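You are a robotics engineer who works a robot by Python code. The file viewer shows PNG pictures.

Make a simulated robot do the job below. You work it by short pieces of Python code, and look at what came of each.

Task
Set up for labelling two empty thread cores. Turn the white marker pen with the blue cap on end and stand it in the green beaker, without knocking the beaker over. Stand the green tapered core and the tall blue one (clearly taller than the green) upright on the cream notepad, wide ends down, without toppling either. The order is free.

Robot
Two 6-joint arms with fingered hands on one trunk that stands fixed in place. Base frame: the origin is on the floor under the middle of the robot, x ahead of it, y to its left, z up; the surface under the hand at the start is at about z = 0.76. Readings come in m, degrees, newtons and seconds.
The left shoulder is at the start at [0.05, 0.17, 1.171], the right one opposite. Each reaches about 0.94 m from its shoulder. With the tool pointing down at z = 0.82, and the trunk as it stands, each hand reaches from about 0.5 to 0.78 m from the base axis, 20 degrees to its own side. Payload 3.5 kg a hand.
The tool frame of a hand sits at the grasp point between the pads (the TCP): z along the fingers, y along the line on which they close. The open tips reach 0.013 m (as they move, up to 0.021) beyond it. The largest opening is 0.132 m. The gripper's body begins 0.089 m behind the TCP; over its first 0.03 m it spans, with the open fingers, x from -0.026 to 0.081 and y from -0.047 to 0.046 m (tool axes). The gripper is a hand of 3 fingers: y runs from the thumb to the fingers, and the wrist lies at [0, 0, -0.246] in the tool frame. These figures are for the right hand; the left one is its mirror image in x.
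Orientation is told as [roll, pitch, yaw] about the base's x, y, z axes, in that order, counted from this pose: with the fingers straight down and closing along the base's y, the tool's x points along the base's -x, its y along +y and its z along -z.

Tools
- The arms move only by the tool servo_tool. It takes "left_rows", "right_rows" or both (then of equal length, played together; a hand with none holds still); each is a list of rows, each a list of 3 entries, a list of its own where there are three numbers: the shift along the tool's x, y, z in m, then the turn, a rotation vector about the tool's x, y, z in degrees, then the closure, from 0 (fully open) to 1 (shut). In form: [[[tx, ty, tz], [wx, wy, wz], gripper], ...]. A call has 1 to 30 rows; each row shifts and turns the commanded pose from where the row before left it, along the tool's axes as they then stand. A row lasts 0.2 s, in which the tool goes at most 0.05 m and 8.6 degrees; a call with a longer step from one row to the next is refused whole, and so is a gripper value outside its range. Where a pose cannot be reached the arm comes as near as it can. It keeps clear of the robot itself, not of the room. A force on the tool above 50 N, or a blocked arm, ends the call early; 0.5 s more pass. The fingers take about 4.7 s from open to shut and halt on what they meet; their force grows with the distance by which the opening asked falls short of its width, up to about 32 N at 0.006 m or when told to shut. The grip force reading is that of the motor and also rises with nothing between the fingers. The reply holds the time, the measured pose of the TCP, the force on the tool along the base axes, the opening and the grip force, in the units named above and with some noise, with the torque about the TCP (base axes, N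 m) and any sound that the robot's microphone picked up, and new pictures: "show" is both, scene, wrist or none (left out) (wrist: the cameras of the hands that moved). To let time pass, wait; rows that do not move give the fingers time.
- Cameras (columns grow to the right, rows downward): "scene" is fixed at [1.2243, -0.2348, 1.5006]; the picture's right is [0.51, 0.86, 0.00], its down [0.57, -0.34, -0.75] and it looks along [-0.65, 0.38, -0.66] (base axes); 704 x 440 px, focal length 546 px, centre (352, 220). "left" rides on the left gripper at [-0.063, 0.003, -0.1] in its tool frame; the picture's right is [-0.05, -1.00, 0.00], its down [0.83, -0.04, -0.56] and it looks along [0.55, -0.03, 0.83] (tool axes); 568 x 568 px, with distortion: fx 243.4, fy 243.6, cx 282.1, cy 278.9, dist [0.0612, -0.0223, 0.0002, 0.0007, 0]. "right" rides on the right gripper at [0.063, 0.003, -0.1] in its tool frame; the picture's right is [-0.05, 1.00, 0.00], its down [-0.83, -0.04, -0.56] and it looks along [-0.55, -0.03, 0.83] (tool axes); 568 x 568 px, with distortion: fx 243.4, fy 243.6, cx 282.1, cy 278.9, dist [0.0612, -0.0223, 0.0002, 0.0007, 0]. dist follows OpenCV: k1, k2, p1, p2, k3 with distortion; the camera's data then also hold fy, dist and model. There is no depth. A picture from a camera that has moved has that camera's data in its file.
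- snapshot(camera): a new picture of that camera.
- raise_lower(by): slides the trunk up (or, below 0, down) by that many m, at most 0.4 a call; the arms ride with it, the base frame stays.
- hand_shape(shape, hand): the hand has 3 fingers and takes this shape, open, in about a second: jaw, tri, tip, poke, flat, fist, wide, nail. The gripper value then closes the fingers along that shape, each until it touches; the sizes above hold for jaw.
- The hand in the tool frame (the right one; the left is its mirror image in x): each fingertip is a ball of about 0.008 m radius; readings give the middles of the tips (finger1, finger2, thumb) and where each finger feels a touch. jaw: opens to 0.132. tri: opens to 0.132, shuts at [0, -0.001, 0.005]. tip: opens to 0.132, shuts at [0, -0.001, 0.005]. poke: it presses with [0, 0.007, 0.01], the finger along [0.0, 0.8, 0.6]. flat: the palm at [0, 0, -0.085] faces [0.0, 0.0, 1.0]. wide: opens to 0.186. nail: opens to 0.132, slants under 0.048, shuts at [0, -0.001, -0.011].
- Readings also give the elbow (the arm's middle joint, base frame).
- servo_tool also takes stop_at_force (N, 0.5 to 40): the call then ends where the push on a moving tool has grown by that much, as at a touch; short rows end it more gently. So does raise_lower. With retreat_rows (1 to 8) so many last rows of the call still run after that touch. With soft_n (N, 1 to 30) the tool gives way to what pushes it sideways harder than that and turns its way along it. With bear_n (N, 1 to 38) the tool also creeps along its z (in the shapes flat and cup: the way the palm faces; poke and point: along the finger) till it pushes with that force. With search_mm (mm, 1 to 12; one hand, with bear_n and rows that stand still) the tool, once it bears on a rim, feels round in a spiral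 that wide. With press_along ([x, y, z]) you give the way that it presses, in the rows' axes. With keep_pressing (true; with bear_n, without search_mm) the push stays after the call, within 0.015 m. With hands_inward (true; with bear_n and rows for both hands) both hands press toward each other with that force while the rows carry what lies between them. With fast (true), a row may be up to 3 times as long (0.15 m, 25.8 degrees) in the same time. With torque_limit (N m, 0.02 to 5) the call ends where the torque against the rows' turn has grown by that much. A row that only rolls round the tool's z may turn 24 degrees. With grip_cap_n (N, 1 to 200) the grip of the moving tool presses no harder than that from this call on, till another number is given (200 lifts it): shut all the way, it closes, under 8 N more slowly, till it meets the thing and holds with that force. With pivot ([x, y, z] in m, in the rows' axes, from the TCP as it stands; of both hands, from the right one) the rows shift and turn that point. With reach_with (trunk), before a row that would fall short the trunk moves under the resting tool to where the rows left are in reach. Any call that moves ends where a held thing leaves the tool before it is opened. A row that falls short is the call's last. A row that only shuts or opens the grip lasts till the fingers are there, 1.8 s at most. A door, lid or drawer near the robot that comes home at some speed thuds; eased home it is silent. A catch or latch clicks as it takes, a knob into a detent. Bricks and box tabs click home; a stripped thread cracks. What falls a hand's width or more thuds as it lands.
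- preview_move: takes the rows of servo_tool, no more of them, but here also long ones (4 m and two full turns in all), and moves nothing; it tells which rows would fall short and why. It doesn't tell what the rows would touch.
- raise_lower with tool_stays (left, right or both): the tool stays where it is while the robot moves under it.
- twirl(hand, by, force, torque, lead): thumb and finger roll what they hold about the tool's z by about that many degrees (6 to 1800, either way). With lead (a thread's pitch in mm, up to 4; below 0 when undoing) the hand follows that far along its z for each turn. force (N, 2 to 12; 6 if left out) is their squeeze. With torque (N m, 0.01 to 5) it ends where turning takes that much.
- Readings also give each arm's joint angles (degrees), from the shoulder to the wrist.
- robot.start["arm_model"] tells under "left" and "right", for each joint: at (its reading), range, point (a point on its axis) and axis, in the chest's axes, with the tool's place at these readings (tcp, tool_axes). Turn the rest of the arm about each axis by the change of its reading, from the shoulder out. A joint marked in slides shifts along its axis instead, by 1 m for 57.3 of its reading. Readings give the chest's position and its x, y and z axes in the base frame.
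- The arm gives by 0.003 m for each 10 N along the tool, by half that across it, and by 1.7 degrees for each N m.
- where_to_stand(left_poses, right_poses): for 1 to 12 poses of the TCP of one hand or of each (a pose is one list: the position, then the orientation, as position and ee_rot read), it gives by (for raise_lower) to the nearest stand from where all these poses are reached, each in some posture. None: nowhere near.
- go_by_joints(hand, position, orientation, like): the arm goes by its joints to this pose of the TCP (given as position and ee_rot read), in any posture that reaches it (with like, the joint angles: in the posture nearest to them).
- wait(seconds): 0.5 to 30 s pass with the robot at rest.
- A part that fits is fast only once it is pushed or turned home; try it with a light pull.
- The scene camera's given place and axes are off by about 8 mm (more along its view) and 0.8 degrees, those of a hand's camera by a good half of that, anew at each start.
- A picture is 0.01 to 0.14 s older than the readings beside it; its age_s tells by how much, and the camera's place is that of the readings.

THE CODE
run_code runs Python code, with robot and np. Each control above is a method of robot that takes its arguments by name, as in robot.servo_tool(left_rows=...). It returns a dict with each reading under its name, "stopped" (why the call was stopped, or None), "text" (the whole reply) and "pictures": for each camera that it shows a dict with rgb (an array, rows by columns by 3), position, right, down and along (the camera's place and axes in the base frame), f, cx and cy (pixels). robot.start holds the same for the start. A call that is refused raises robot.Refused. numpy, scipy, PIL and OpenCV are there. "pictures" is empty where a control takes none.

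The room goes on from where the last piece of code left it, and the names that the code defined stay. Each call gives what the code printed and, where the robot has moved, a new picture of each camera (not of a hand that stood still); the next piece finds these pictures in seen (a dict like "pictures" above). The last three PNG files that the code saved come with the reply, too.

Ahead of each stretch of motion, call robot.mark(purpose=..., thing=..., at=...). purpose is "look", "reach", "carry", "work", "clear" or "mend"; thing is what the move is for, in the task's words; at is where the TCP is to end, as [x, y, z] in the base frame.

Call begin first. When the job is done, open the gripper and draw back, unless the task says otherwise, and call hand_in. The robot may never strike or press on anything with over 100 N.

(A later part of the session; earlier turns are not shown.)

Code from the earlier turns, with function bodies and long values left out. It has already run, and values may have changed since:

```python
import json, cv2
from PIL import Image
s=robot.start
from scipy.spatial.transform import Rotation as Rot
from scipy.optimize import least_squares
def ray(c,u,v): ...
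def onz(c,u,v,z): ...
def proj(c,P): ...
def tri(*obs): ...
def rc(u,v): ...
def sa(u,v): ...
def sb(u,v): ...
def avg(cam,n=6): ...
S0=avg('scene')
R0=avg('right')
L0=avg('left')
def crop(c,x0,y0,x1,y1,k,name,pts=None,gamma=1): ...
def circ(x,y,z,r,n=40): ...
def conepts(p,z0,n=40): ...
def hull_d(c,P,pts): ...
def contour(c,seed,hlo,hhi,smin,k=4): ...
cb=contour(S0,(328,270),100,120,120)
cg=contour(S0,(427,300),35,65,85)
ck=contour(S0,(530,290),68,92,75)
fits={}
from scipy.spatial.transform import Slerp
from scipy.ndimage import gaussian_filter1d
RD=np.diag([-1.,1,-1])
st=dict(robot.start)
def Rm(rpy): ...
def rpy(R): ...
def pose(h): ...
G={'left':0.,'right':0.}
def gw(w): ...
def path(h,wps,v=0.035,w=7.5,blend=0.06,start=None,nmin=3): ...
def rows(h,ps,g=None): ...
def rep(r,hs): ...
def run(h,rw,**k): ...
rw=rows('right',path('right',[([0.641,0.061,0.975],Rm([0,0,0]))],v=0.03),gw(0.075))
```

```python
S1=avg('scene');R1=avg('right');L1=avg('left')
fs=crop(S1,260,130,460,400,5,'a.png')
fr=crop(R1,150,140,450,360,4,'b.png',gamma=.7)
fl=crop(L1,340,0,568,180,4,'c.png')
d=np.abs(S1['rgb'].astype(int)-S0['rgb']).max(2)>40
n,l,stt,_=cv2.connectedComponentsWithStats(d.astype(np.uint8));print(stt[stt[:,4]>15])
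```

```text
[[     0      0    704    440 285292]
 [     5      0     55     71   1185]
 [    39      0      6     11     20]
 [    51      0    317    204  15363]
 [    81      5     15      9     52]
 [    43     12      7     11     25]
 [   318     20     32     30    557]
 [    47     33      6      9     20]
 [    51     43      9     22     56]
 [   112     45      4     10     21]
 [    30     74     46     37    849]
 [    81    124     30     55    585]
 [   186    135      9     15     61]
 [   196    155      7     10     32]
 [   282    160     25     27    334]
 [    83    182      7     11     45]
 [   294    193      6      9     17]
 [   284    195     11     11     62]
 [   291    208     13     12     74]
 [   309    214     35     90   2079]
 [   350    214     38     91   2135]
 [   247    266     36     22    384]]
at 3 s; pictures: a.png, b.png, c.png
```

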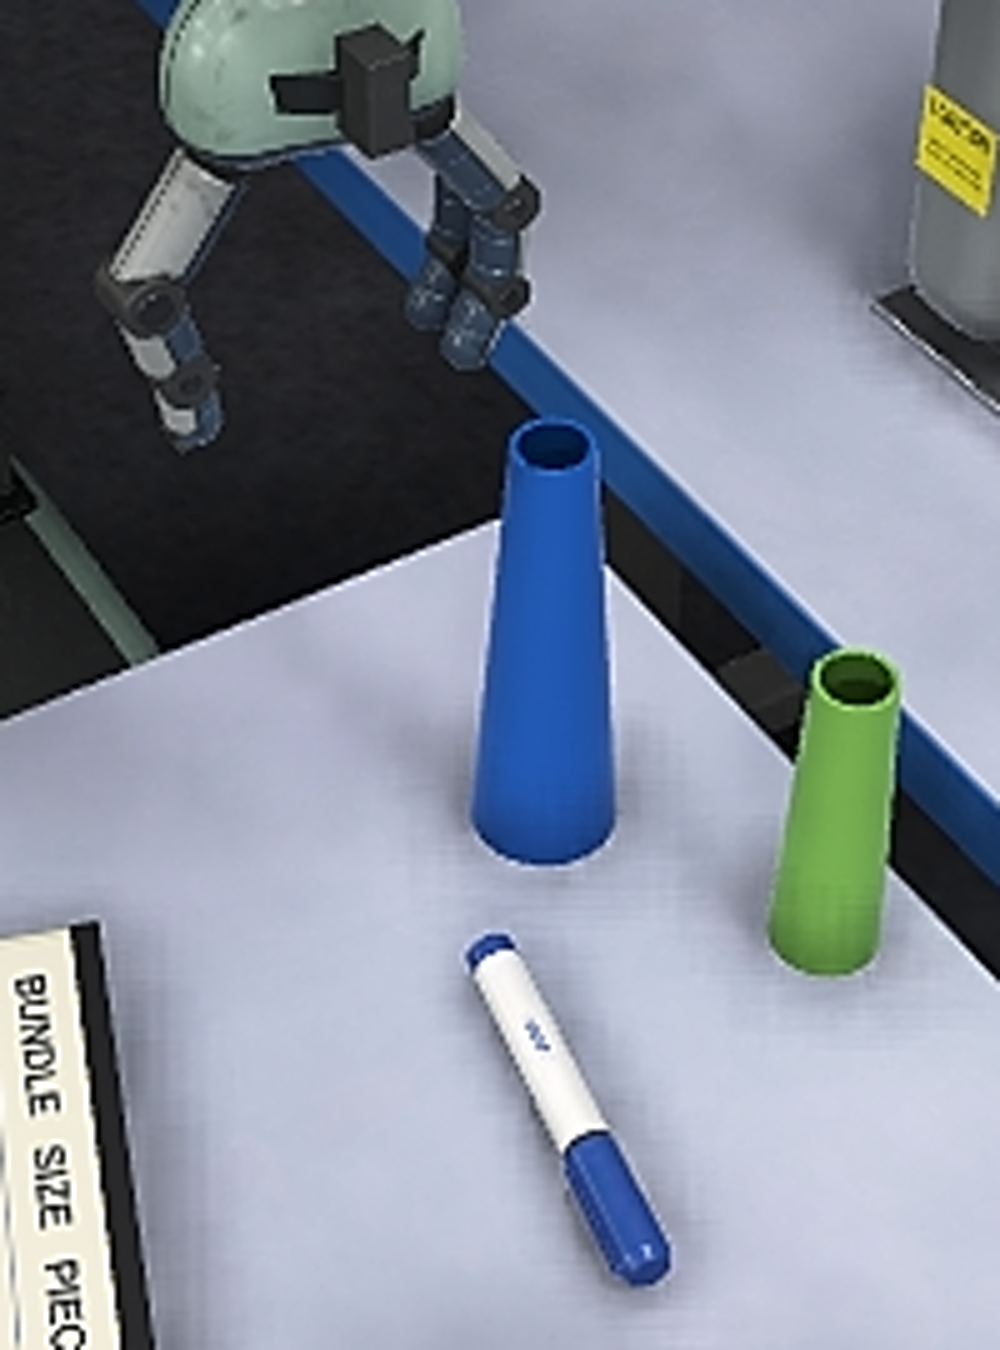

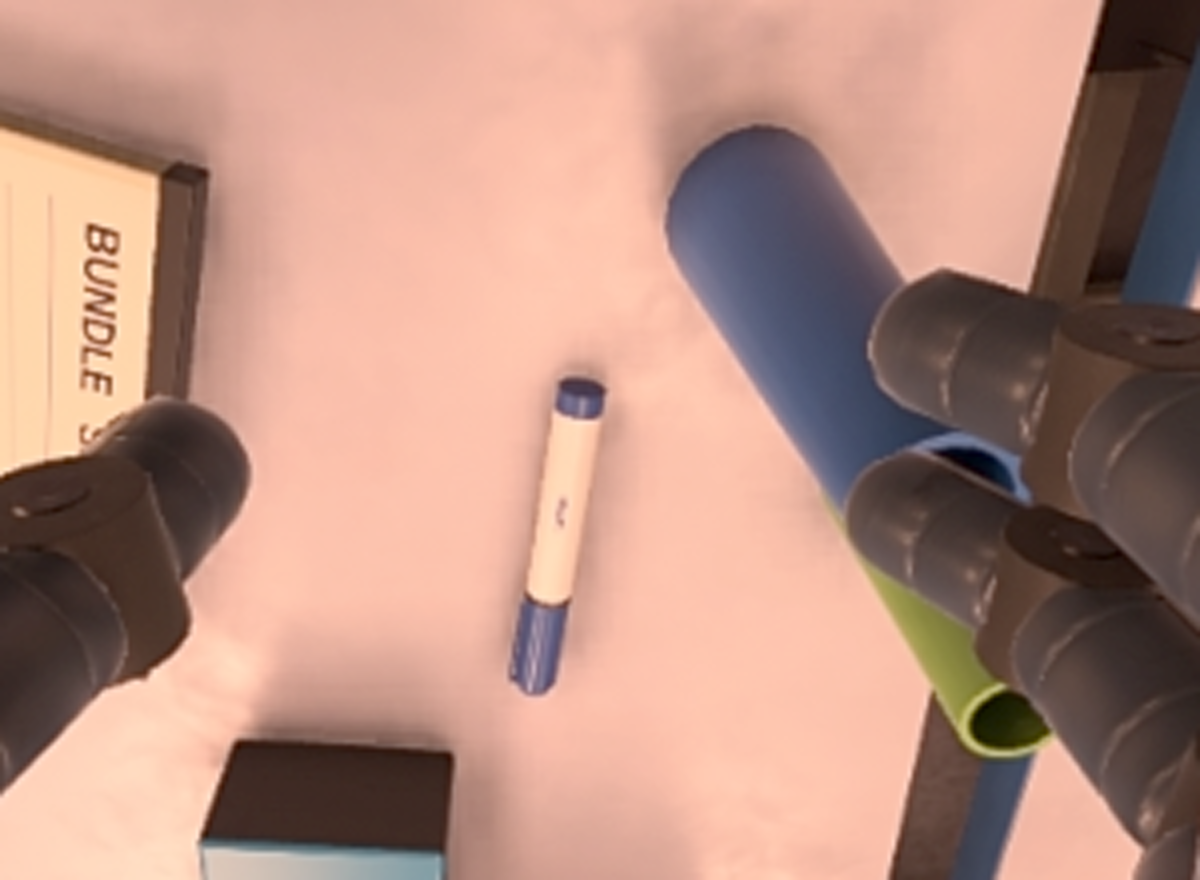

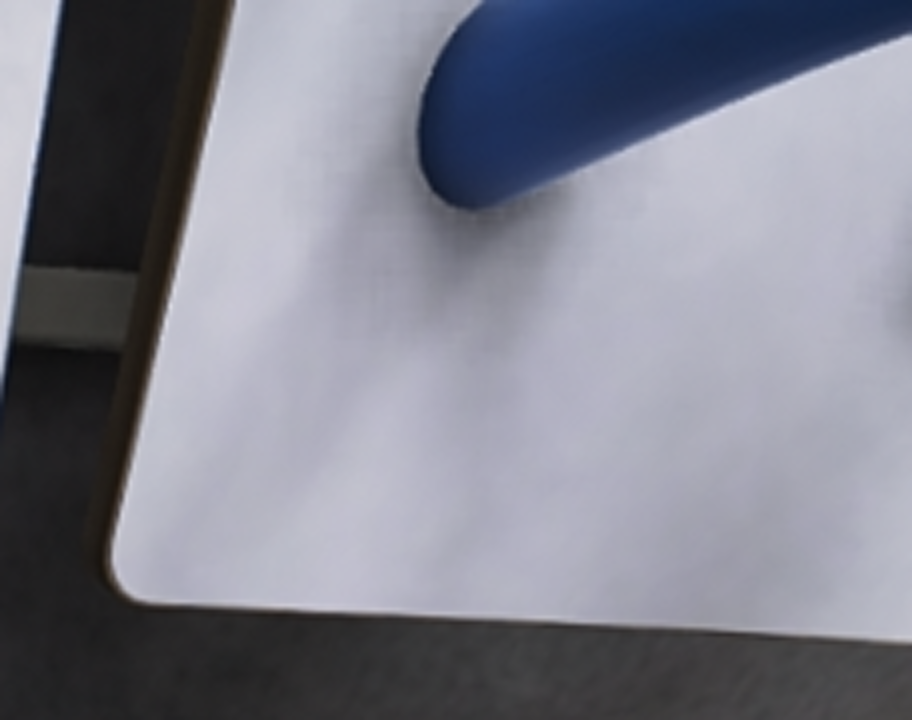

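```python
for c,n in((S0,'s'),(S1,'s'),(R0,'r'),(R1,'r'),(L0,'l'),(L1,'l')): c['n']=n
def corr(c,e):
    B=np.stack([c['right'],c['down'],c['along']],1);B2=B@Rot.from_rotvec(e[3:]).as_matrix()
    d=dict(c);d['position']=c['position']+B@e[:3];d['right'],d['down'],d['along']=B2.T;return d
def tips(h):
    p,R=pose(h);return p+np.array(st[h+'_fingertips'])@R.T
T=tips('right')
known=[(T[0],fr(934,343)),(T[1],fr(905,512)),(T[2],fr(188,462)),(T[0],fs(431,303)),(T[1],fs(467,343)),(T[2],fs(194,418))]
p,R=np.array(s['right_position']),Rm(s['right_ee_rot']);T0=p+np.array(s['right_fingertips'])@R.T
known+=[(T0[2],sa(181,377))]
p,R=np.array(s['left_position']),Rm(s['left_ee_rot']);T0=p+np.array(s['left_fingertips'])@R.T
known+=[(T0[2],sa(785,133)),(T0[0],(L0,136,240)),(T0[1],(L0,148,279)),(T0[2],(L0,422,274))]
pts={'pad0':[rc(379,283),sa(392,657),(R1,64.5,147)],'pad1':[rc(620,350),sa(560,629),fr(207,180)],'pad2':[rc(487,604),sa(588,843)],'pad3':[rc(295,558),sa(388,877),(R1,92.5,289)],
'box0':[rc(661,707),sb(428,849),fr(445,851)],'box1':[rc(515,700),sb(168,949),fr(201,842)],
'gtop':[fs(857,680),fr(1008,720)],'label':[sa(902,320),(L0,231,142)],'plate':[sa(870,381),(L0,243,164)],'logo':[fs(538,1036),fr(561,512),rc(761,515)]}
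def la(u,v): return (L0,300+(u+.5)/4-.5,(v+.5)/4-.5)
def E(f,l):
    o=[f(*q) for q in l];return (o[0][0],np.array([q[1:] for q in o]))
# cones: x,y,r0,r1,h ; base height key
cones={'blue':dict(p=[.677,.125,.025,.0145,.175],z='t',obs=[E(fs,[(509,447),(553,420),(598,447),(606,620),(615,812),(600,846),(545,864),(490,848),(473,815),(491,630)]),
   E(fr,[(667,215),(690,160),(765,126),(822,153),(895,268),(745,372),(830,495),(965,431),(1015,462)]),E(fl,[(418,130),(440,50),(478,4),(430,185),(470,211),(620,153),(890,40)])]),
 'green':dict(p=[.772,.179,.0185,.0135,.125],z='t',obs=[E(fs,[(812,680),(857,649),(901,682),(891,810),(880,935),(865,963),(825,975),(785,961),(769,928),(790,805)]),E(fr,[(870,585),(930,690),(975,748),(1010,758),(1045,745)])]),
 'beaker':dict(p=list(fits['beaker']),z='t2',obs=[(S0,ck[::12])])}
Z={'t':0.755,'t2':0.755};ZP={'t':(0.757,.008),'t2':(0.755,.008)}
CE={k:np.zeros(6) for k in 'srl'};PT={}
def BA():
    pk=list(pts);cn=list(cones);zk=list(Z)
    x0=np.concatenate([CE['s'],CE['r'],CE['l']]+[tri(*pts[k])[0] for k in pk]+[cones[k]['p'] for k in cn]+[[Z[k] for k in zk]])
    def un(x):
        ce={k:x[6*i:6*i+6] for i,k in enumerate('srl')};o=18
        P={k:x[o+3*i:o+3*i+3] for i,k in enumerate(pk)};o+=3*len(pk)
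        C={k:x[o+5*i:o+5*i+5] for i,k in enumerate(cn)};o+=5*len(cn)
        return ce,P,C,dict(zip(zk,x[o:]))
    def f(x,v=False):
        ce,P,C,z=un(x);out={}
        out['prior']=np.concatenate([ce['s']/[.005,.005,.009,.009,.009,.009],ce['r']/[.003,.003,.004,.005,.005,.005],ce['l']/[.003,.003,.004,.005,.005,.005],[(z[k]-ZP[k][0])/ZP[k][1] for k in zk]])
        out['known']=np.concatenate([(proj(corr(c,ce[c['n']]),X)[0]-[u,w])/(1. if c['n']=='s' else 2.) for X,(c,u,w) in known])
        for k in pk: out[k]=np.concatenate([(proj(corr(c,ce[c['n']]),P[k])[0]-[u,w])/.7 for c,u,w in pts[k]])
        for k in cn: out[k]=np.concatenate([hull_d(corr(c,ce[c['n']]),conepts(C[k],z[cones[k]['z']],60),e)/.7 for c,e in cones[k]['obs']])
        if v: print({k:round(float(np.sqrt(np.mean(o**2))),2) for k,o in out.items()})
        return np.concatenate(list(out.values()))
    r=least_squares(f,x0,x_scale=.01,loss='soft_l1',max_nfev=25);f(r.x,True)
    ce,P,C,z=un(r.x);CE.update(ce);PT.update(P);Z.update(z)
    for k in cn: cones[k]['p']=C[k]
    for d in(ce,P,C,z):
        for k in d:print(k,d[k])
BA()
def cc(c): return corr(c,CE[c['n']])
```

```text
{'prior': 1.03, 'known': 0.64, 'pad0': 0.81, 'pad1': 0.54, 'pad2': 0.23, 'pad3': 0.7, 'box0': 0.32, 'box1': 1.27, 'gtop': 0.24, 'label': 0.91, 'plate': 0.38, 'logo': 0.42, 'blue': 1.84, 'green': 0.45, 'beaker': 0.49}
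s [-0.0041 -0.0004 -0.0154  0.0049  0.0043  0.003 ]
r [-0.0025  0.0077  0.0008 -0.0061 -0.0061 -0.0051]
l [-0.0023 -0.0014 -0.0084 -0.0006  0.0007  0.0032]
pad0 [ 0.6085 -0.1743  0.7775]
pad1 [ 0.6529 -0.0402  0.7739]
pad2 [ 0.8434 -0.1075  0.7766]
pad3 [ 0.795  -0.2385  0.7768]
box0 [0.9055 0.0095 0.8168]
box1 [ 0.8926 -0.0873  0.8189]
gtop [0.7748 0.1782 0.8848]
label [0.5419 0.4118 0.8679]
plate [0.5018 0.4129 0.7612]
logo [0.7715 0.0622 0.7764]
blue [0.6756 0.1255 0.027  0.0134 0.1743]
green [0.7745 0.1791 0.0194 0.014  0.1257]
beaker [0.8338 0.3584 0.0333 0.0465 0.1342]
t 0.7591218751491562
t2 0.7550096517631081
at 3 s; pictures: none, as the robot has not moved
```

```python
for c,e in cones['blue']['obs']: print(hull_d(cc(c),conepts(cones['blue']['p'],Z['t'],60),e))
def allp(): return np.vstack([conepts(v['p'],Z[v['z']]) for v in cones.values()])
def balls(T,c,r=.008):
    o=[]
    for t in T:
        d=t-c['position'];d/=np.linalg.norm(d);a=np.cross(d,[1,0,0]);a/=np.linalg.norm(a);b=np.cross(d,a)
        o+=[t+r*(np.cos(k)*a+np.sin(k)*b) for k in np.linspace(0,6.28,40)]
    return np.array(o)
crop(cc(S1),260,130,460,400,5,'a.png',np.vstack([allp(),balls(T,S1)]))
crop(cc(R1),150,140,450,360,4,'b.png',np.vstack([allp(),balls(T,R1)]),gamma=.7)
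crop(cc(L1),340,0,568,180,4,'c.png',allp())
print(R1['position'],st['right_position'])
```

```text
[ 0.5555  0.0963  0.6281  0.1402 -0.3272  0.1154 -0.1552  0.1289 -0.7146 -0.2455]
[-0.0832  0.574   0.2726  0.1005  0.3505  0.3752  0.0453 -6.1514  0.5489]
[-0.2524 -0.1124 -0.591   0.0638  0.6911 -0.4557 -1.3679]
[0.5794 0.0649 1.0753] [0.6424, 0.0609, 0.9762]
at 3 s; pictures: a.png, b.png, c.png
```

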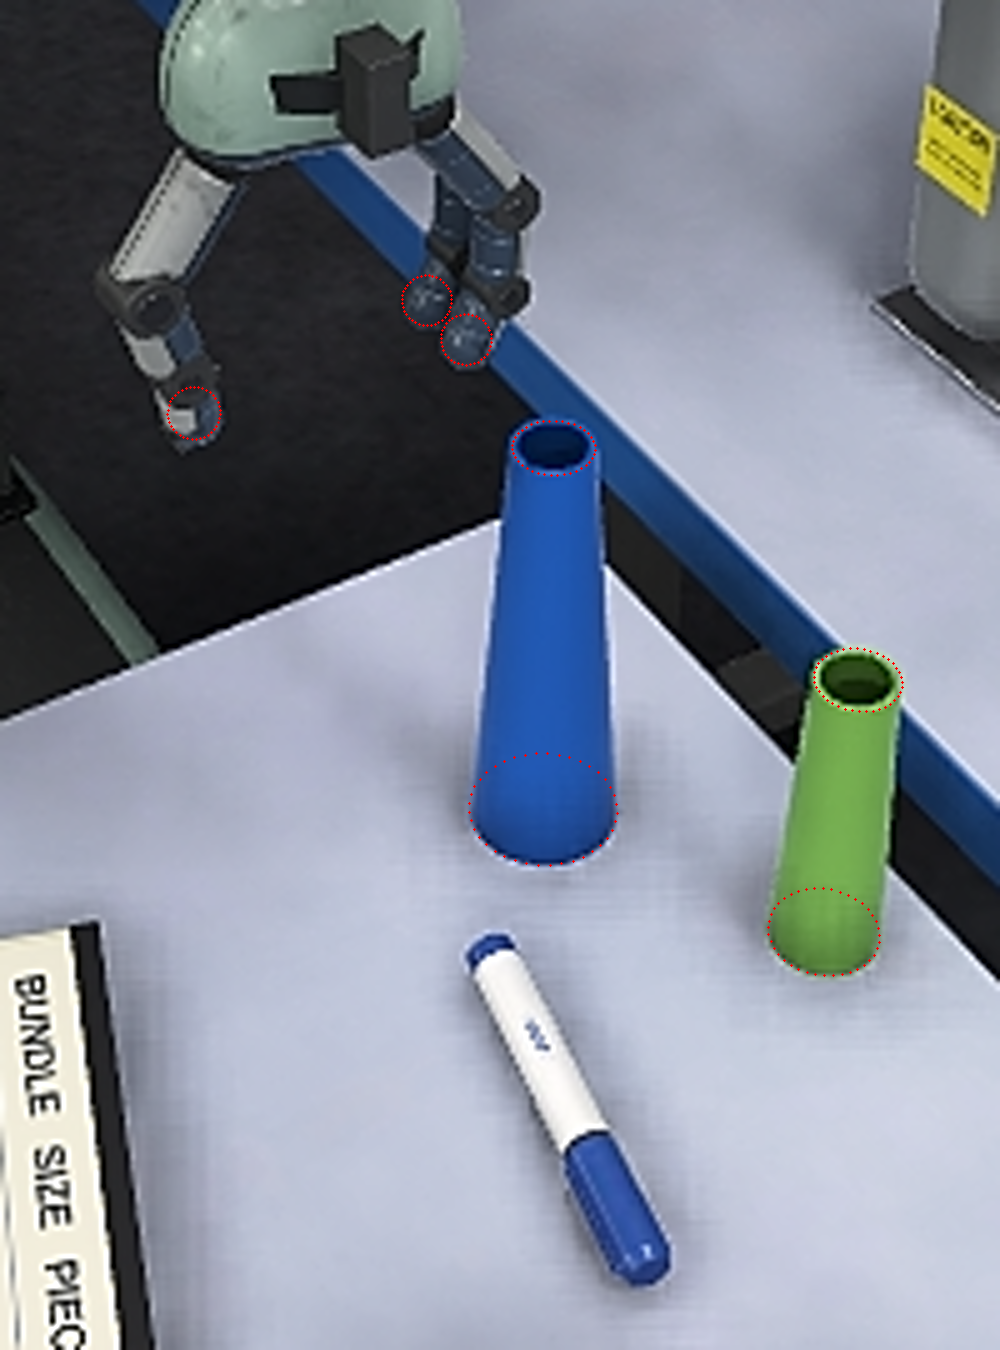

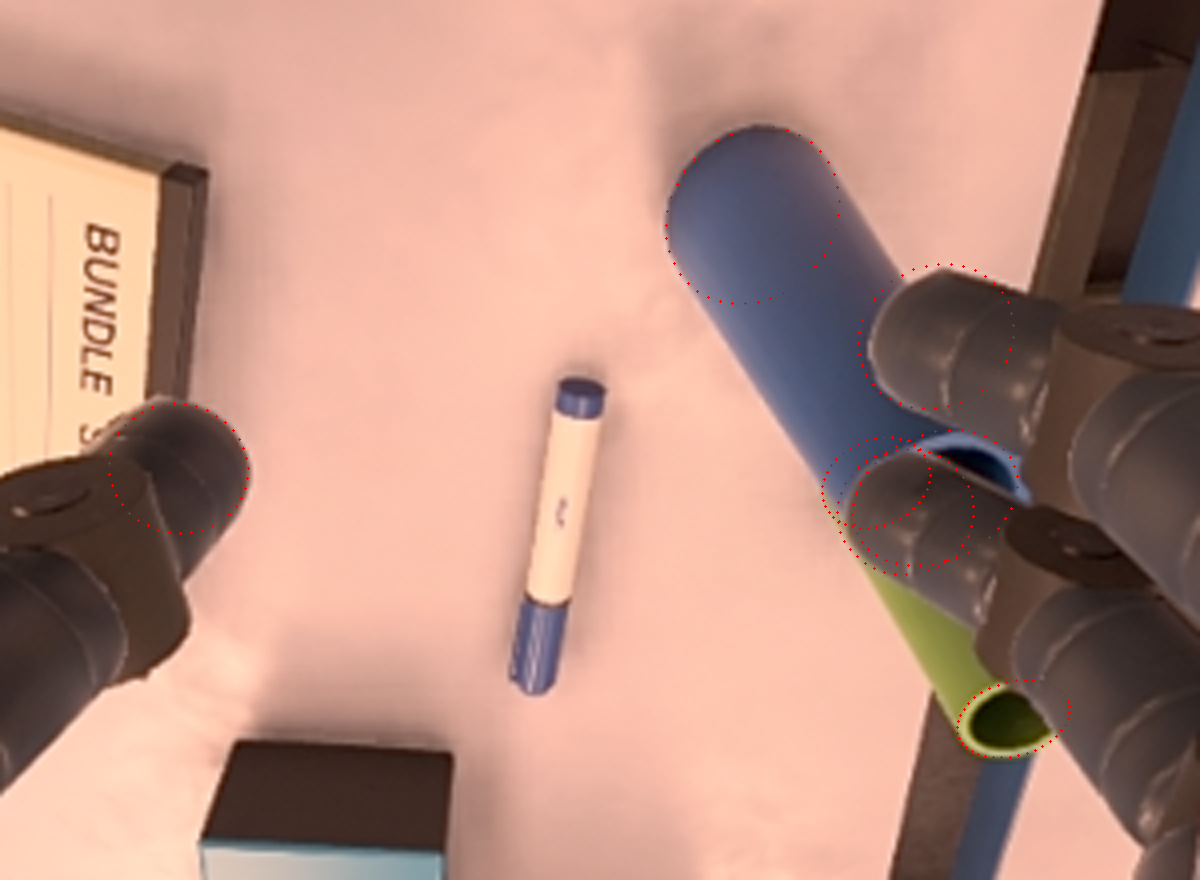

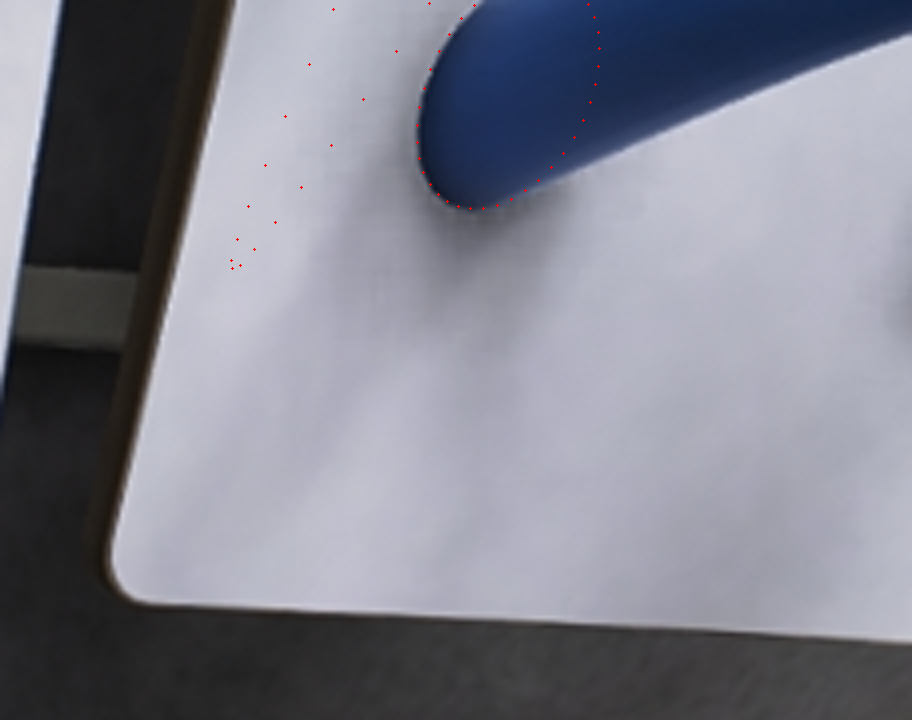

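```python
c,e=cones['blue']['obs'][1];cones['blue']['obs'][1]=(c,np.delete(e,7,0))
CMD={'right':(np.array([.6424,.0615,.9755]),Rm([0,0,0])),'left':(np.array([.5058,.349,1.0967]),Rm([0,0,0]))}
def mv(h,wps,g=None,pre=False,v=.035,w=7.5,blend=.06,hold=0,**k):
    ps=path(h,wps,v=v,w=w,blend=blend,start=CMD[h]);ps+=[ps[-1]]*hold;rw=rows(h,ps,g)
    t=robot.preview_move(**{h+'_rows':rows(h,ps[::-1][::int(np.ceil(len(rw)/29))][::-1] if False else ps,g)[:30]})['text']
    if pre or not t.startswith('every row is in reach'):
        print(len(rw),t);return ps
    r=run(h,rw,**k);CMD[h]=pose(h) if r['stopped'] else ps[-1];return r
bx,by=0.6756,0.1246
r=mv('right',[([bx,by,.97],None),([bx,by,.905],None)],v=.022)
R2=avg('right');R2['n']='r';S2=avg('scene');S2['n']='s';T=tips('right')
fs=crop(cc(S2),300,150,460,340,6,'a.png',np.vstack([allp(),balls(T,S2)]))
fr=crop(cc(R2),150,110,450,400,4,'b.png',np.vstack([allp(),balls(T,R2)]),gamma=.7)
```

```text
t 5.6 stopped None
   right_position: [0.6754, 0.124, 0.9061]
   right_ee_rot: [-0.1, 0.0, -0.1]
   right_ft_force: [-0.4, -0.6, -0.1]
   right_moment: [0.0, -0.03, 0.0]
   right_grip_width: 0.0744
   right_finger_force: 0.1
   right_shape: jaw
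   right_fingertips: [[0.0121, 0.044, 0.0046], [-0.0113, 0.0447, 0.0049], [-0.0005, -0.046, 0.0039]]
   right_joint angles: [-25.2, 88.5, 0.0, 15.5, 0.0, -88.5, -64.8]
   right_elbow: [0.5836, 0.0793, 1.1547]
   right joints allow a turn about the tool's z of: [230.0, -100.0]
   chest position: [-0.0007, 0.0006, 1.171]
at 6 s; pictures: scene, right, a.png, b.png
```

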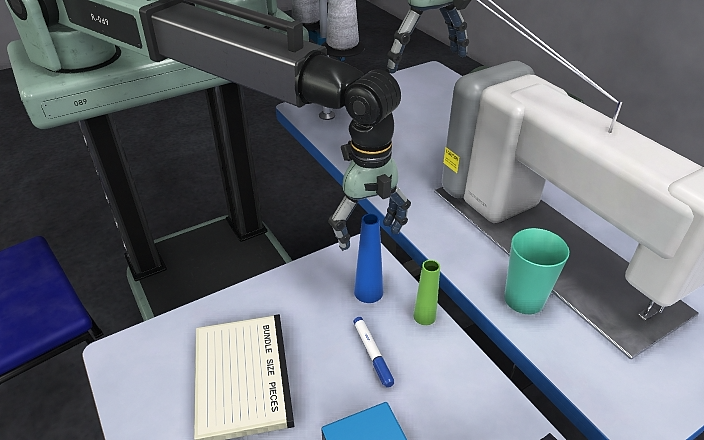

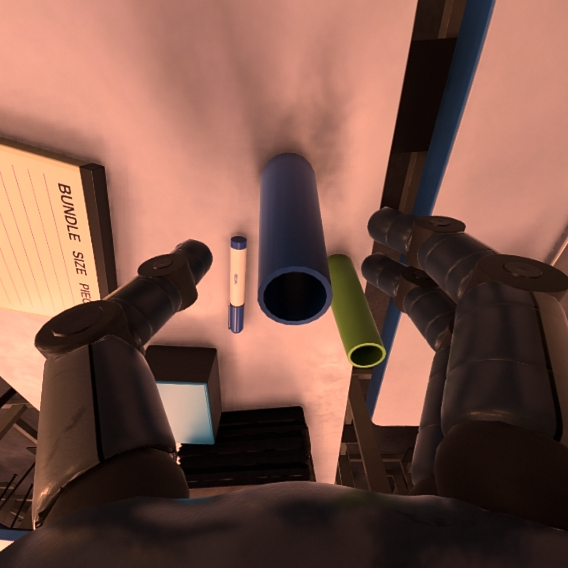

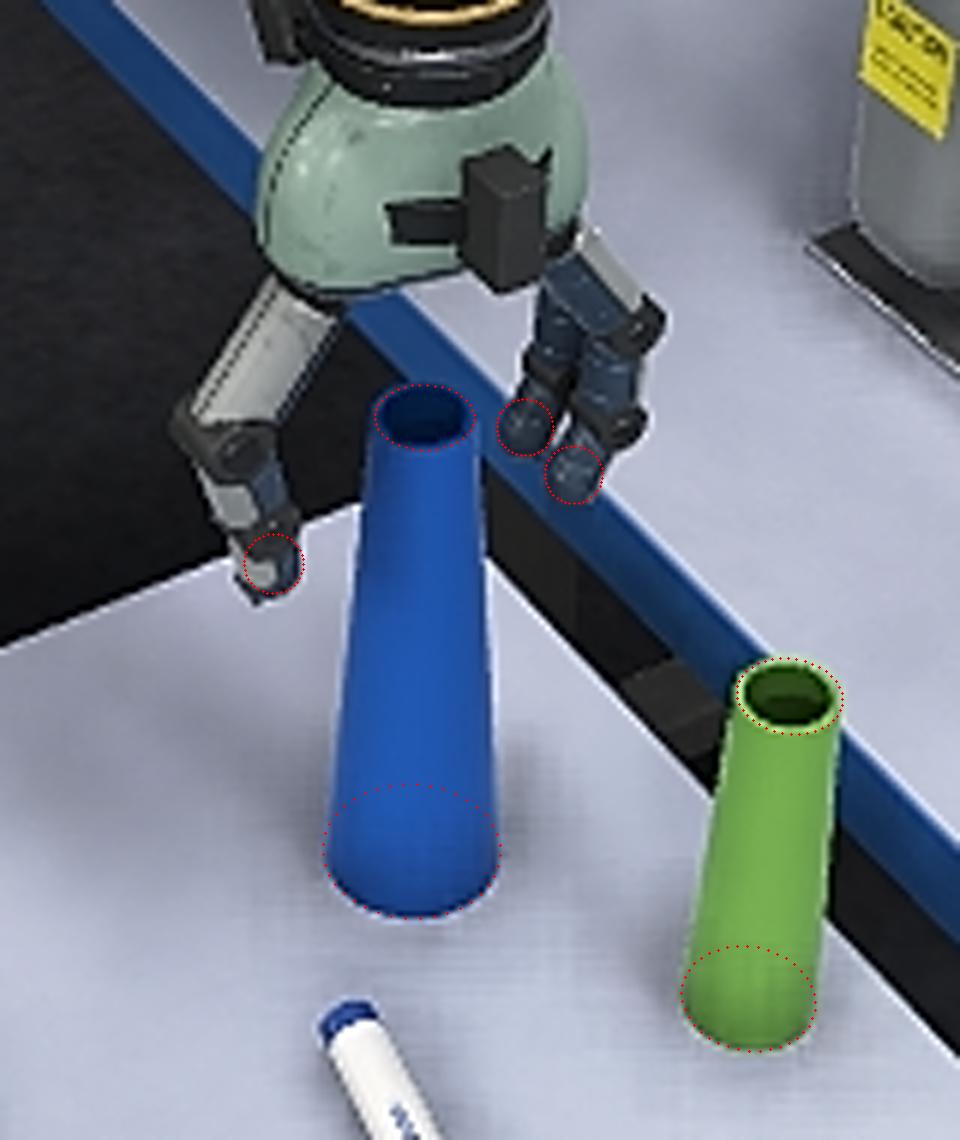

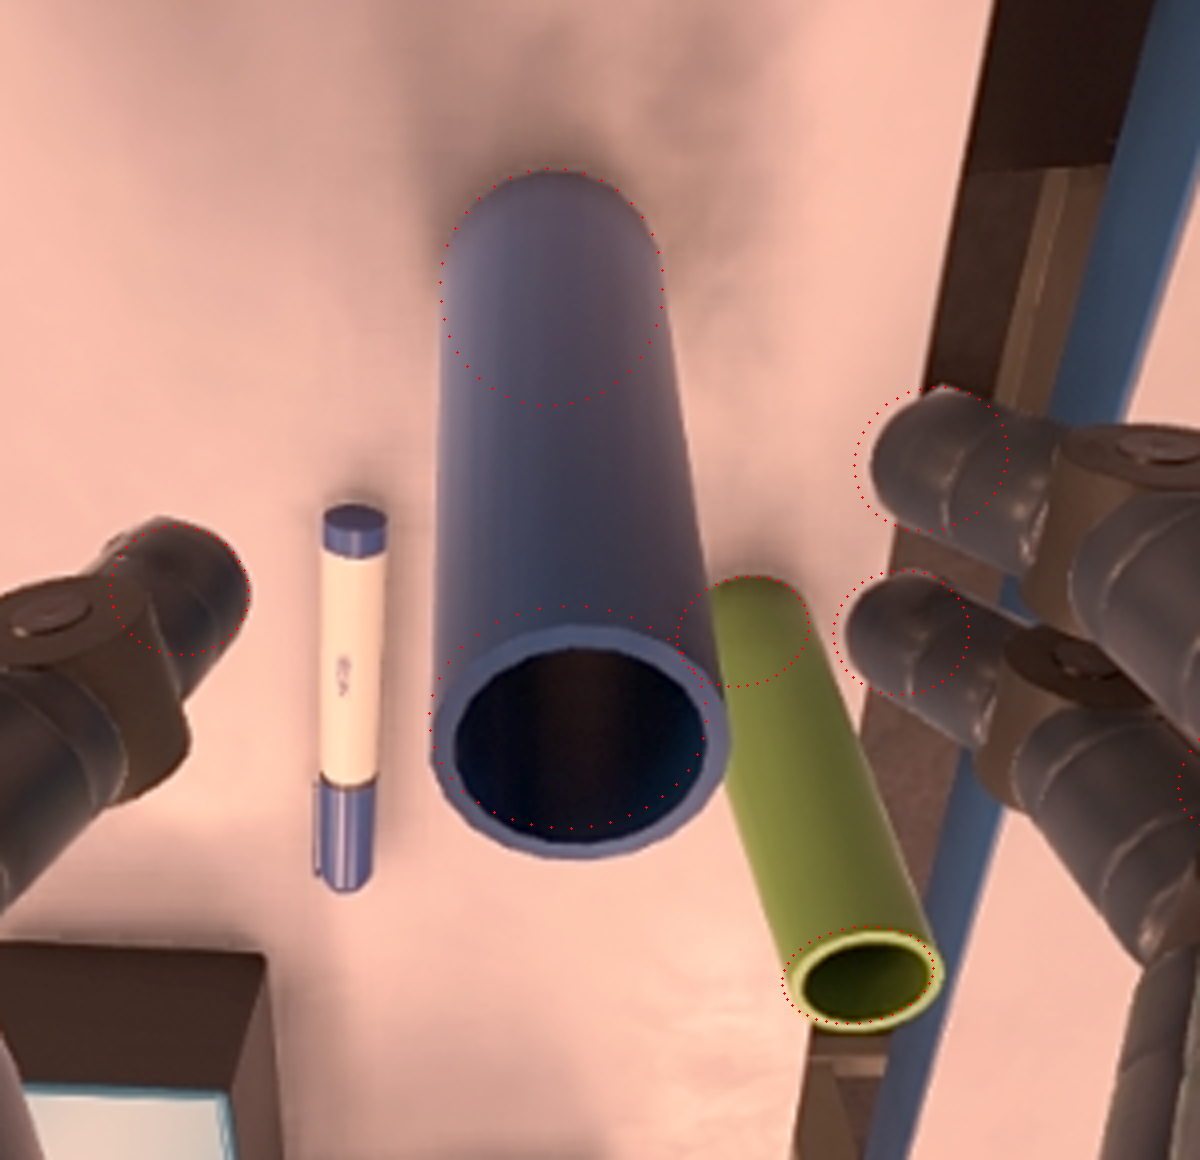

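```python
def raw(f,c): return lambda u,v:(c,)+f(u,v)[1:]
fr=raw(fr,R2);fs=raw(fs,S2)
cones['blue']['obs'].append(E(fr,[(441,280),(480,203),(555,170),(630,200),(661,265),(693,480),(731,735),(690,820),(580,859),(480,829),(431,745),(436,500)]))
cones['green']['obs'].append(E(fr,[(755,575),(803,600),(870,775),(944,972),(925,1012),(865,1033),(808,1020),(789,985),(745,840)]))
pts['gtop'].append(fr(867,981));pts['btop']=[fr(581,745),fs(424,416)]
pts['logo'].append(fr(344,676));pts['pad1'].append((R2,104,166));pts['box0'].append(fr(231,1093))
known+=[(T[0],fs(528,429)),(T[1],fs(575,476)),(T[2],fs(272,567))]
BA()
print('pen rear',tri((cc(R2),)+fr(355,520)[1:],(cc(R1),150+582.5/4-.5,140+389.5/4-.5),(cc(S2),)+fs(346,1020)[1:]))
print('pen join',tri((cc(R2),)+fr(349,774)[1:],(cc(R1),150+547.5/4-.5,140+595.5/4-.5),(cc(S1),260+586.5/5-.5,130+1155.5/5-.5)))
print('pen tip',tri((cc(R2),)+fr(345,878)[1:],(cc(R1),150+533.5/4-.5,140+685.5/4-.5),(cc(S1),260+645.5/5-.5,130+1270.5/5-.5)))
```

```text
{'prior': 1.02, 'known': 0.63, 'pad0': 0.65, 'pad1': 2.07, 'pad2': 0.28, 'pad3': 0.79, 'box0': 0.77, 'box1': 1.32, 'gtop': 1.25, 'label': 1.01, 'plate': 0.45, 'logo': 0.68, 'btop': 0.15, 'blue': 0.83, 'green': 0.76, 'beaker': 0.47}
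s [-0.003  -0.0023 -0.0162  0.0035  0.0037 -0.0011]
r [-0.0036  0.007   0.0011 -0.0095 -0.0006 -0.0032]
l [-0.0024 -0.0013 -0.0085  0.0004  0.001   0.0024]
pad0 [ 0.6095 -0.1733  0.7765]
pad1 [ 0.6532 -0.0381  0.7706]
pad2 [ 0.8446 -0.1061  0.7772]
pad3 [ 0.796  -0.2372  0.776 ]
box0 [0.9067 0.011  0.8184]
box1 [ 0.8932 -0.0859  0.8191]
gtop [0.7747 0.1801 0.8857]
label [0.5423 0.4116 0.8697]
plate [0.5024 0.4127 0.763 ]
logo [0.7722 0.063  0.7779]
btop [0.6762 0.1262 0.935 ]
blue [0.6762 0.1261 0.0269 0.014  0.1764]
green [0.7747 0.1804 0.0193 0.0139 0.1272]
beaker [0.8327 0.3611 0.0334 0.0466 0.1345]
t 0.7596939669037156
t2 0.7550000020071786
pen rear (array([0.7278, 0.0714, 0.7687]), [array([ 0.1, -0.5]), array([0.1, 0.5]), array([-0.2,  0.1])])
pen join (array([0.8149, 0.0559, 0.769 ]), [array([-0.3, -0.6]), array([0. , 0.4]), array([ 0.2, -0. ])])
pen tip (array([0.86  , 0.0481, 0.7705]), [array([-0.1, -0.3]), array([-0. ,  0.2]), array([0.1, 0. ])])
at 6 s; pictures: none, as the robot has not moved
```

```python
def grip(h,g,n=1,**k): return run(h,[[[0,0,0],[0,0,0],g]]*n,**k)
r=grip('right',1.0,3,grip_cap_n=10)
```

```text
t 8.3 stopped None
   right_position: [0.6753, 0.1239, 0.906]
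   right_ee_rot: [0.0, 0.0, -0.1]
   right_ft_force: [0.7, -0.3, 0.0]
   right_mean force: [-0.06, 0.03, 0.15]
   right_moment: [0.0, 0.01, 0.0]
   right_grip_width: 0.0256
   right_finger_force: 7.1
   right_shape: jaw
   right_fingertips: [[0.0114, 0.0192, 0.0046], [-0.012, 0.0206, 0.0051], [0.0004, -0.0204, 0.0042]]
   right_touch: [[0.0075, 0.0135, 0.0055], [-0.0102, 0.0159, 0.0064], [-0.0014, -0.0141, 0.004]]
   right_joint angles: [-25.2, 88.5, 0.0, 15.5, 0.0, -88.5, -64.8]
   right_elbow: [0.5835, 0.0817, 1.1573]
   right joints allow a turn about the tool's z of: [230.0, -100.0]
   chest position: [-0.0007, 0.0006, 1.171]
at 8 s; pictures: scene, right
```

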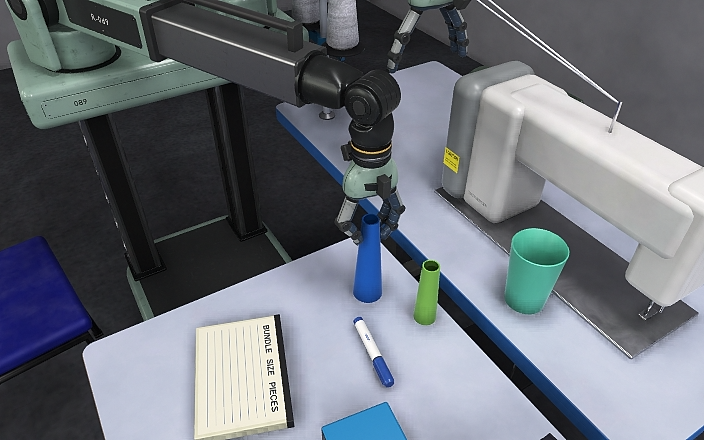

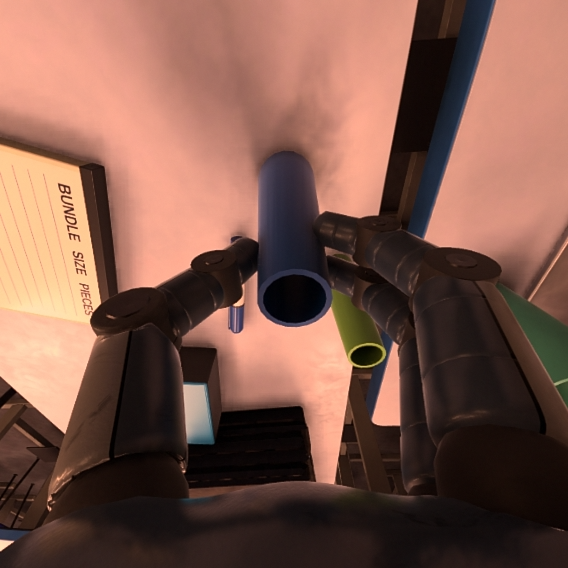

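```python
robot.mark(purpose='carry',thing='tall blue core',at=[0.738,-0.163,0.922])
r=mv('right',[([bx,by-.005,.96],None),([.738,-.163,.965],None),([.738,-.163,.932],None)],v=.028,blend=.05)
R3=avg('right');R3['n']='r';S3=avg('scene');S3['n']='s';T=tips('right')
p=list(cones['blue']['p']);p[0]+=st['right_position'][0]-.6753;p[1]+=st['right_position'][1]-.1239
P=conepts(p,Z['t']+st['right_position'][2]-.906)
fs=raw(crop(cc(S3),150,240,350,440,5,'a.png',np.vstack([P,balls(T,S3)])),S3)
fr=raw(crop(cc(R3),150,20,450,340,4,'b.png',P,gamma=1),R3)
```

```text
t 12.0 stopped None
   right_position: [0.7367, -0.1645, 0.932]
   right_ee_rot: [0.0, 0.1, -0.1]
   right_ft_force: [1.0, 0.6, -0.5]
   right_moment: [0.01, 0.03, -0.05]
   right_grip_width: 0.0247
   right_finger_force: 10.2
   right_shape: jaw
   right_fingertips: [[0.0114, 0.0192, 0.0046], [-0.012, 0.0206, 0.0051], [0.0004, -0.0204, 0.0042]]
   right_touch: [[0.0076, 0.014, 0.0047], [-0.0095, 0.0152, 0.0056], [-0.0007, -0.0138, 0.0041]]
   right_joint angles: [-0.5, 90.7, 0.0, 15.2, 0.0, -90.8, -89.5]
   right_elbow: [0.6373, -0.1646, 1.1805]
   right joints allow a turn about the tool's z of: [260.0, -80.0]
   chest position: [-0.0006, 0.0002, 1.171]
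at 12 s; pictures: scene, right, a.png, b.png
```

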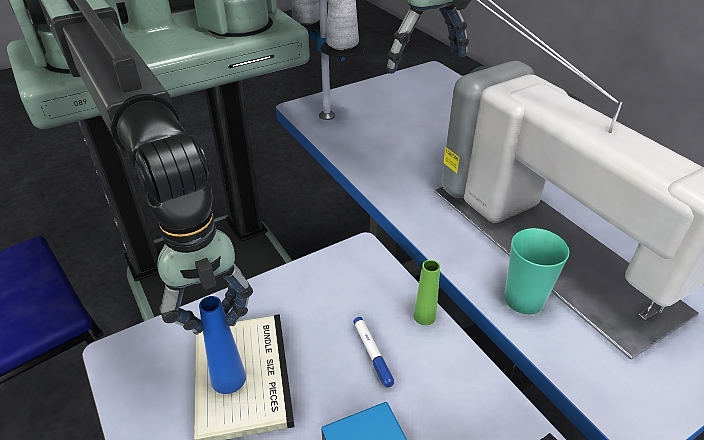

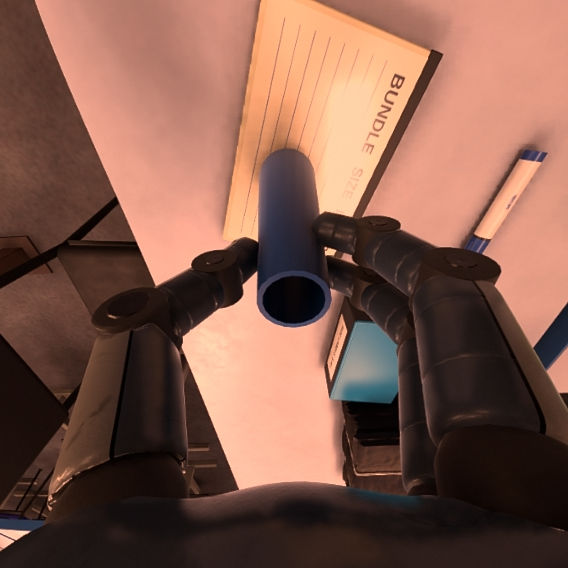

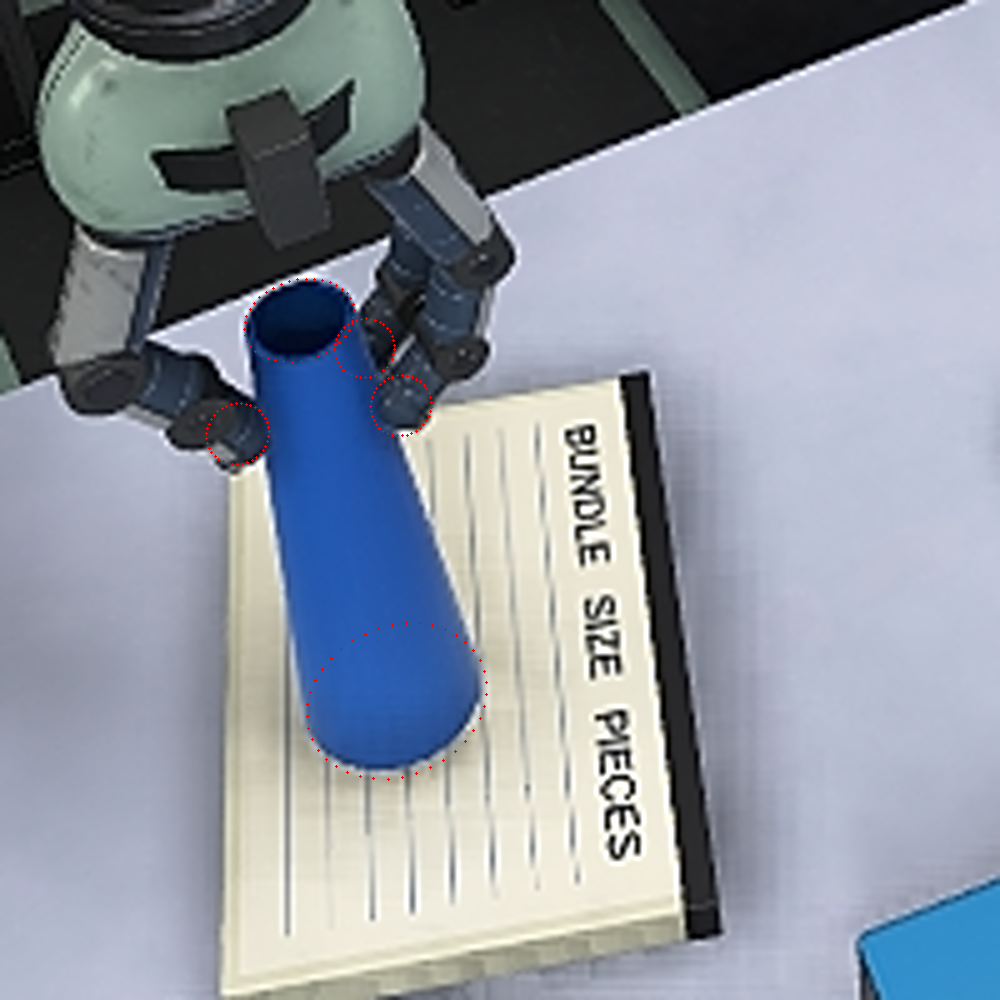

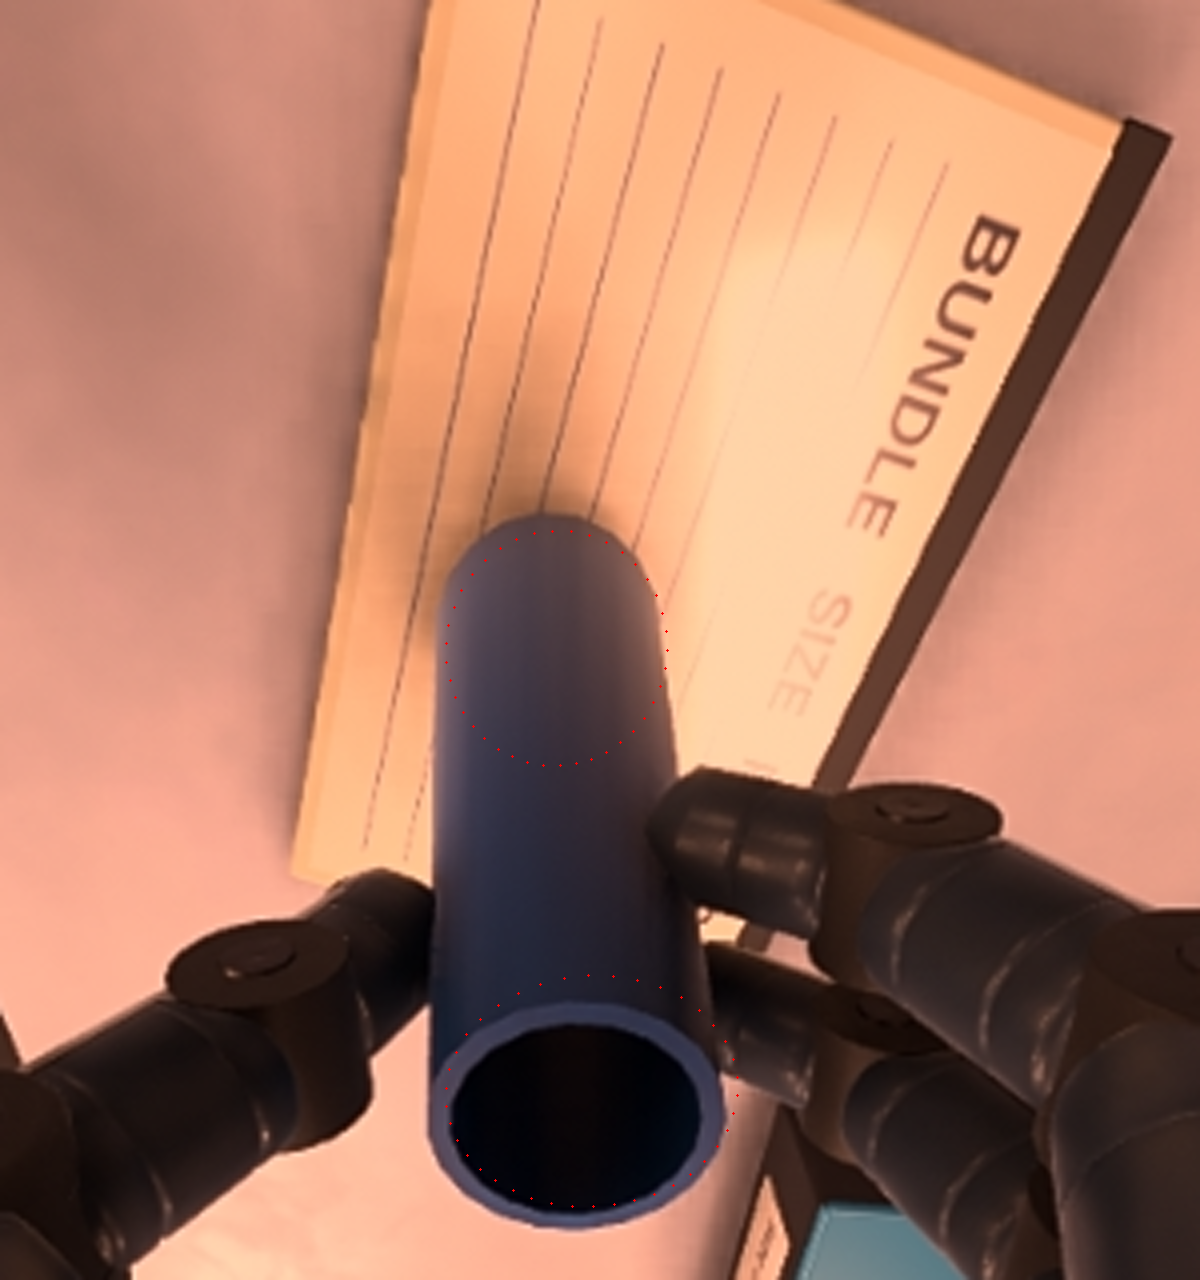

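```python
r=run('right',[[[0,0,.0015],[0,0,0],1.0]]*10,stop_at_force=2.0)
CMD['right']=pose('right')
R4=avg('right');R4['n']='r';S4=avg('scene');S4['n']='s'
fs=raw(crop(cc(S4),150,240,350,440,5,'a.png'),S4)
```

```text
t 14.1 stopped stopped in row 8 (right hand): the force on the tool changed by as much as was asked; the commanded pose now lies on the row's line, as far along as the tool got
   right_position: [0.736, -0.1641, 0.9246]
   right_ee_rot: [0.0, 0.0, -0.1]
   right_ft_force: [0.8, 1.0, 0.5]
   right_moment: [0.02, 0.0, -0.01]
   right_grip_width: 0.0247
   right_finger_force: 10.2
   right_shape: jaw
   right_fingertips: [[0.0114, 0.0192, 0.0046], [-0.012, 0.0206, 0.0051], [0.0004, -0.0204, 0.0042]]
   right_touch: [[0.0079, 0.0137, 0.005], [-0.0099, 0.0151, 0.0057], [-0.0008, -0.0135, 0.0044]]
   right_joint angles: [-0.5, 90.0, 0.0, 15.3, 0.0, -90.0, -89.5]
   right_elbow: [0.6359, -0.1647, 1.1733]
   right joints allow a turn about the tool's z of: [260.0, -80.0]
   chest position: [-0.0007, 0.0003, 1.171]
   stopped in row 8 (right hand): the force on the tool changed by as much as was asked; the commanded pose now lies on the row's line, as far along as the tool got
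at 14 s; pictures: scene, right, a.png
```

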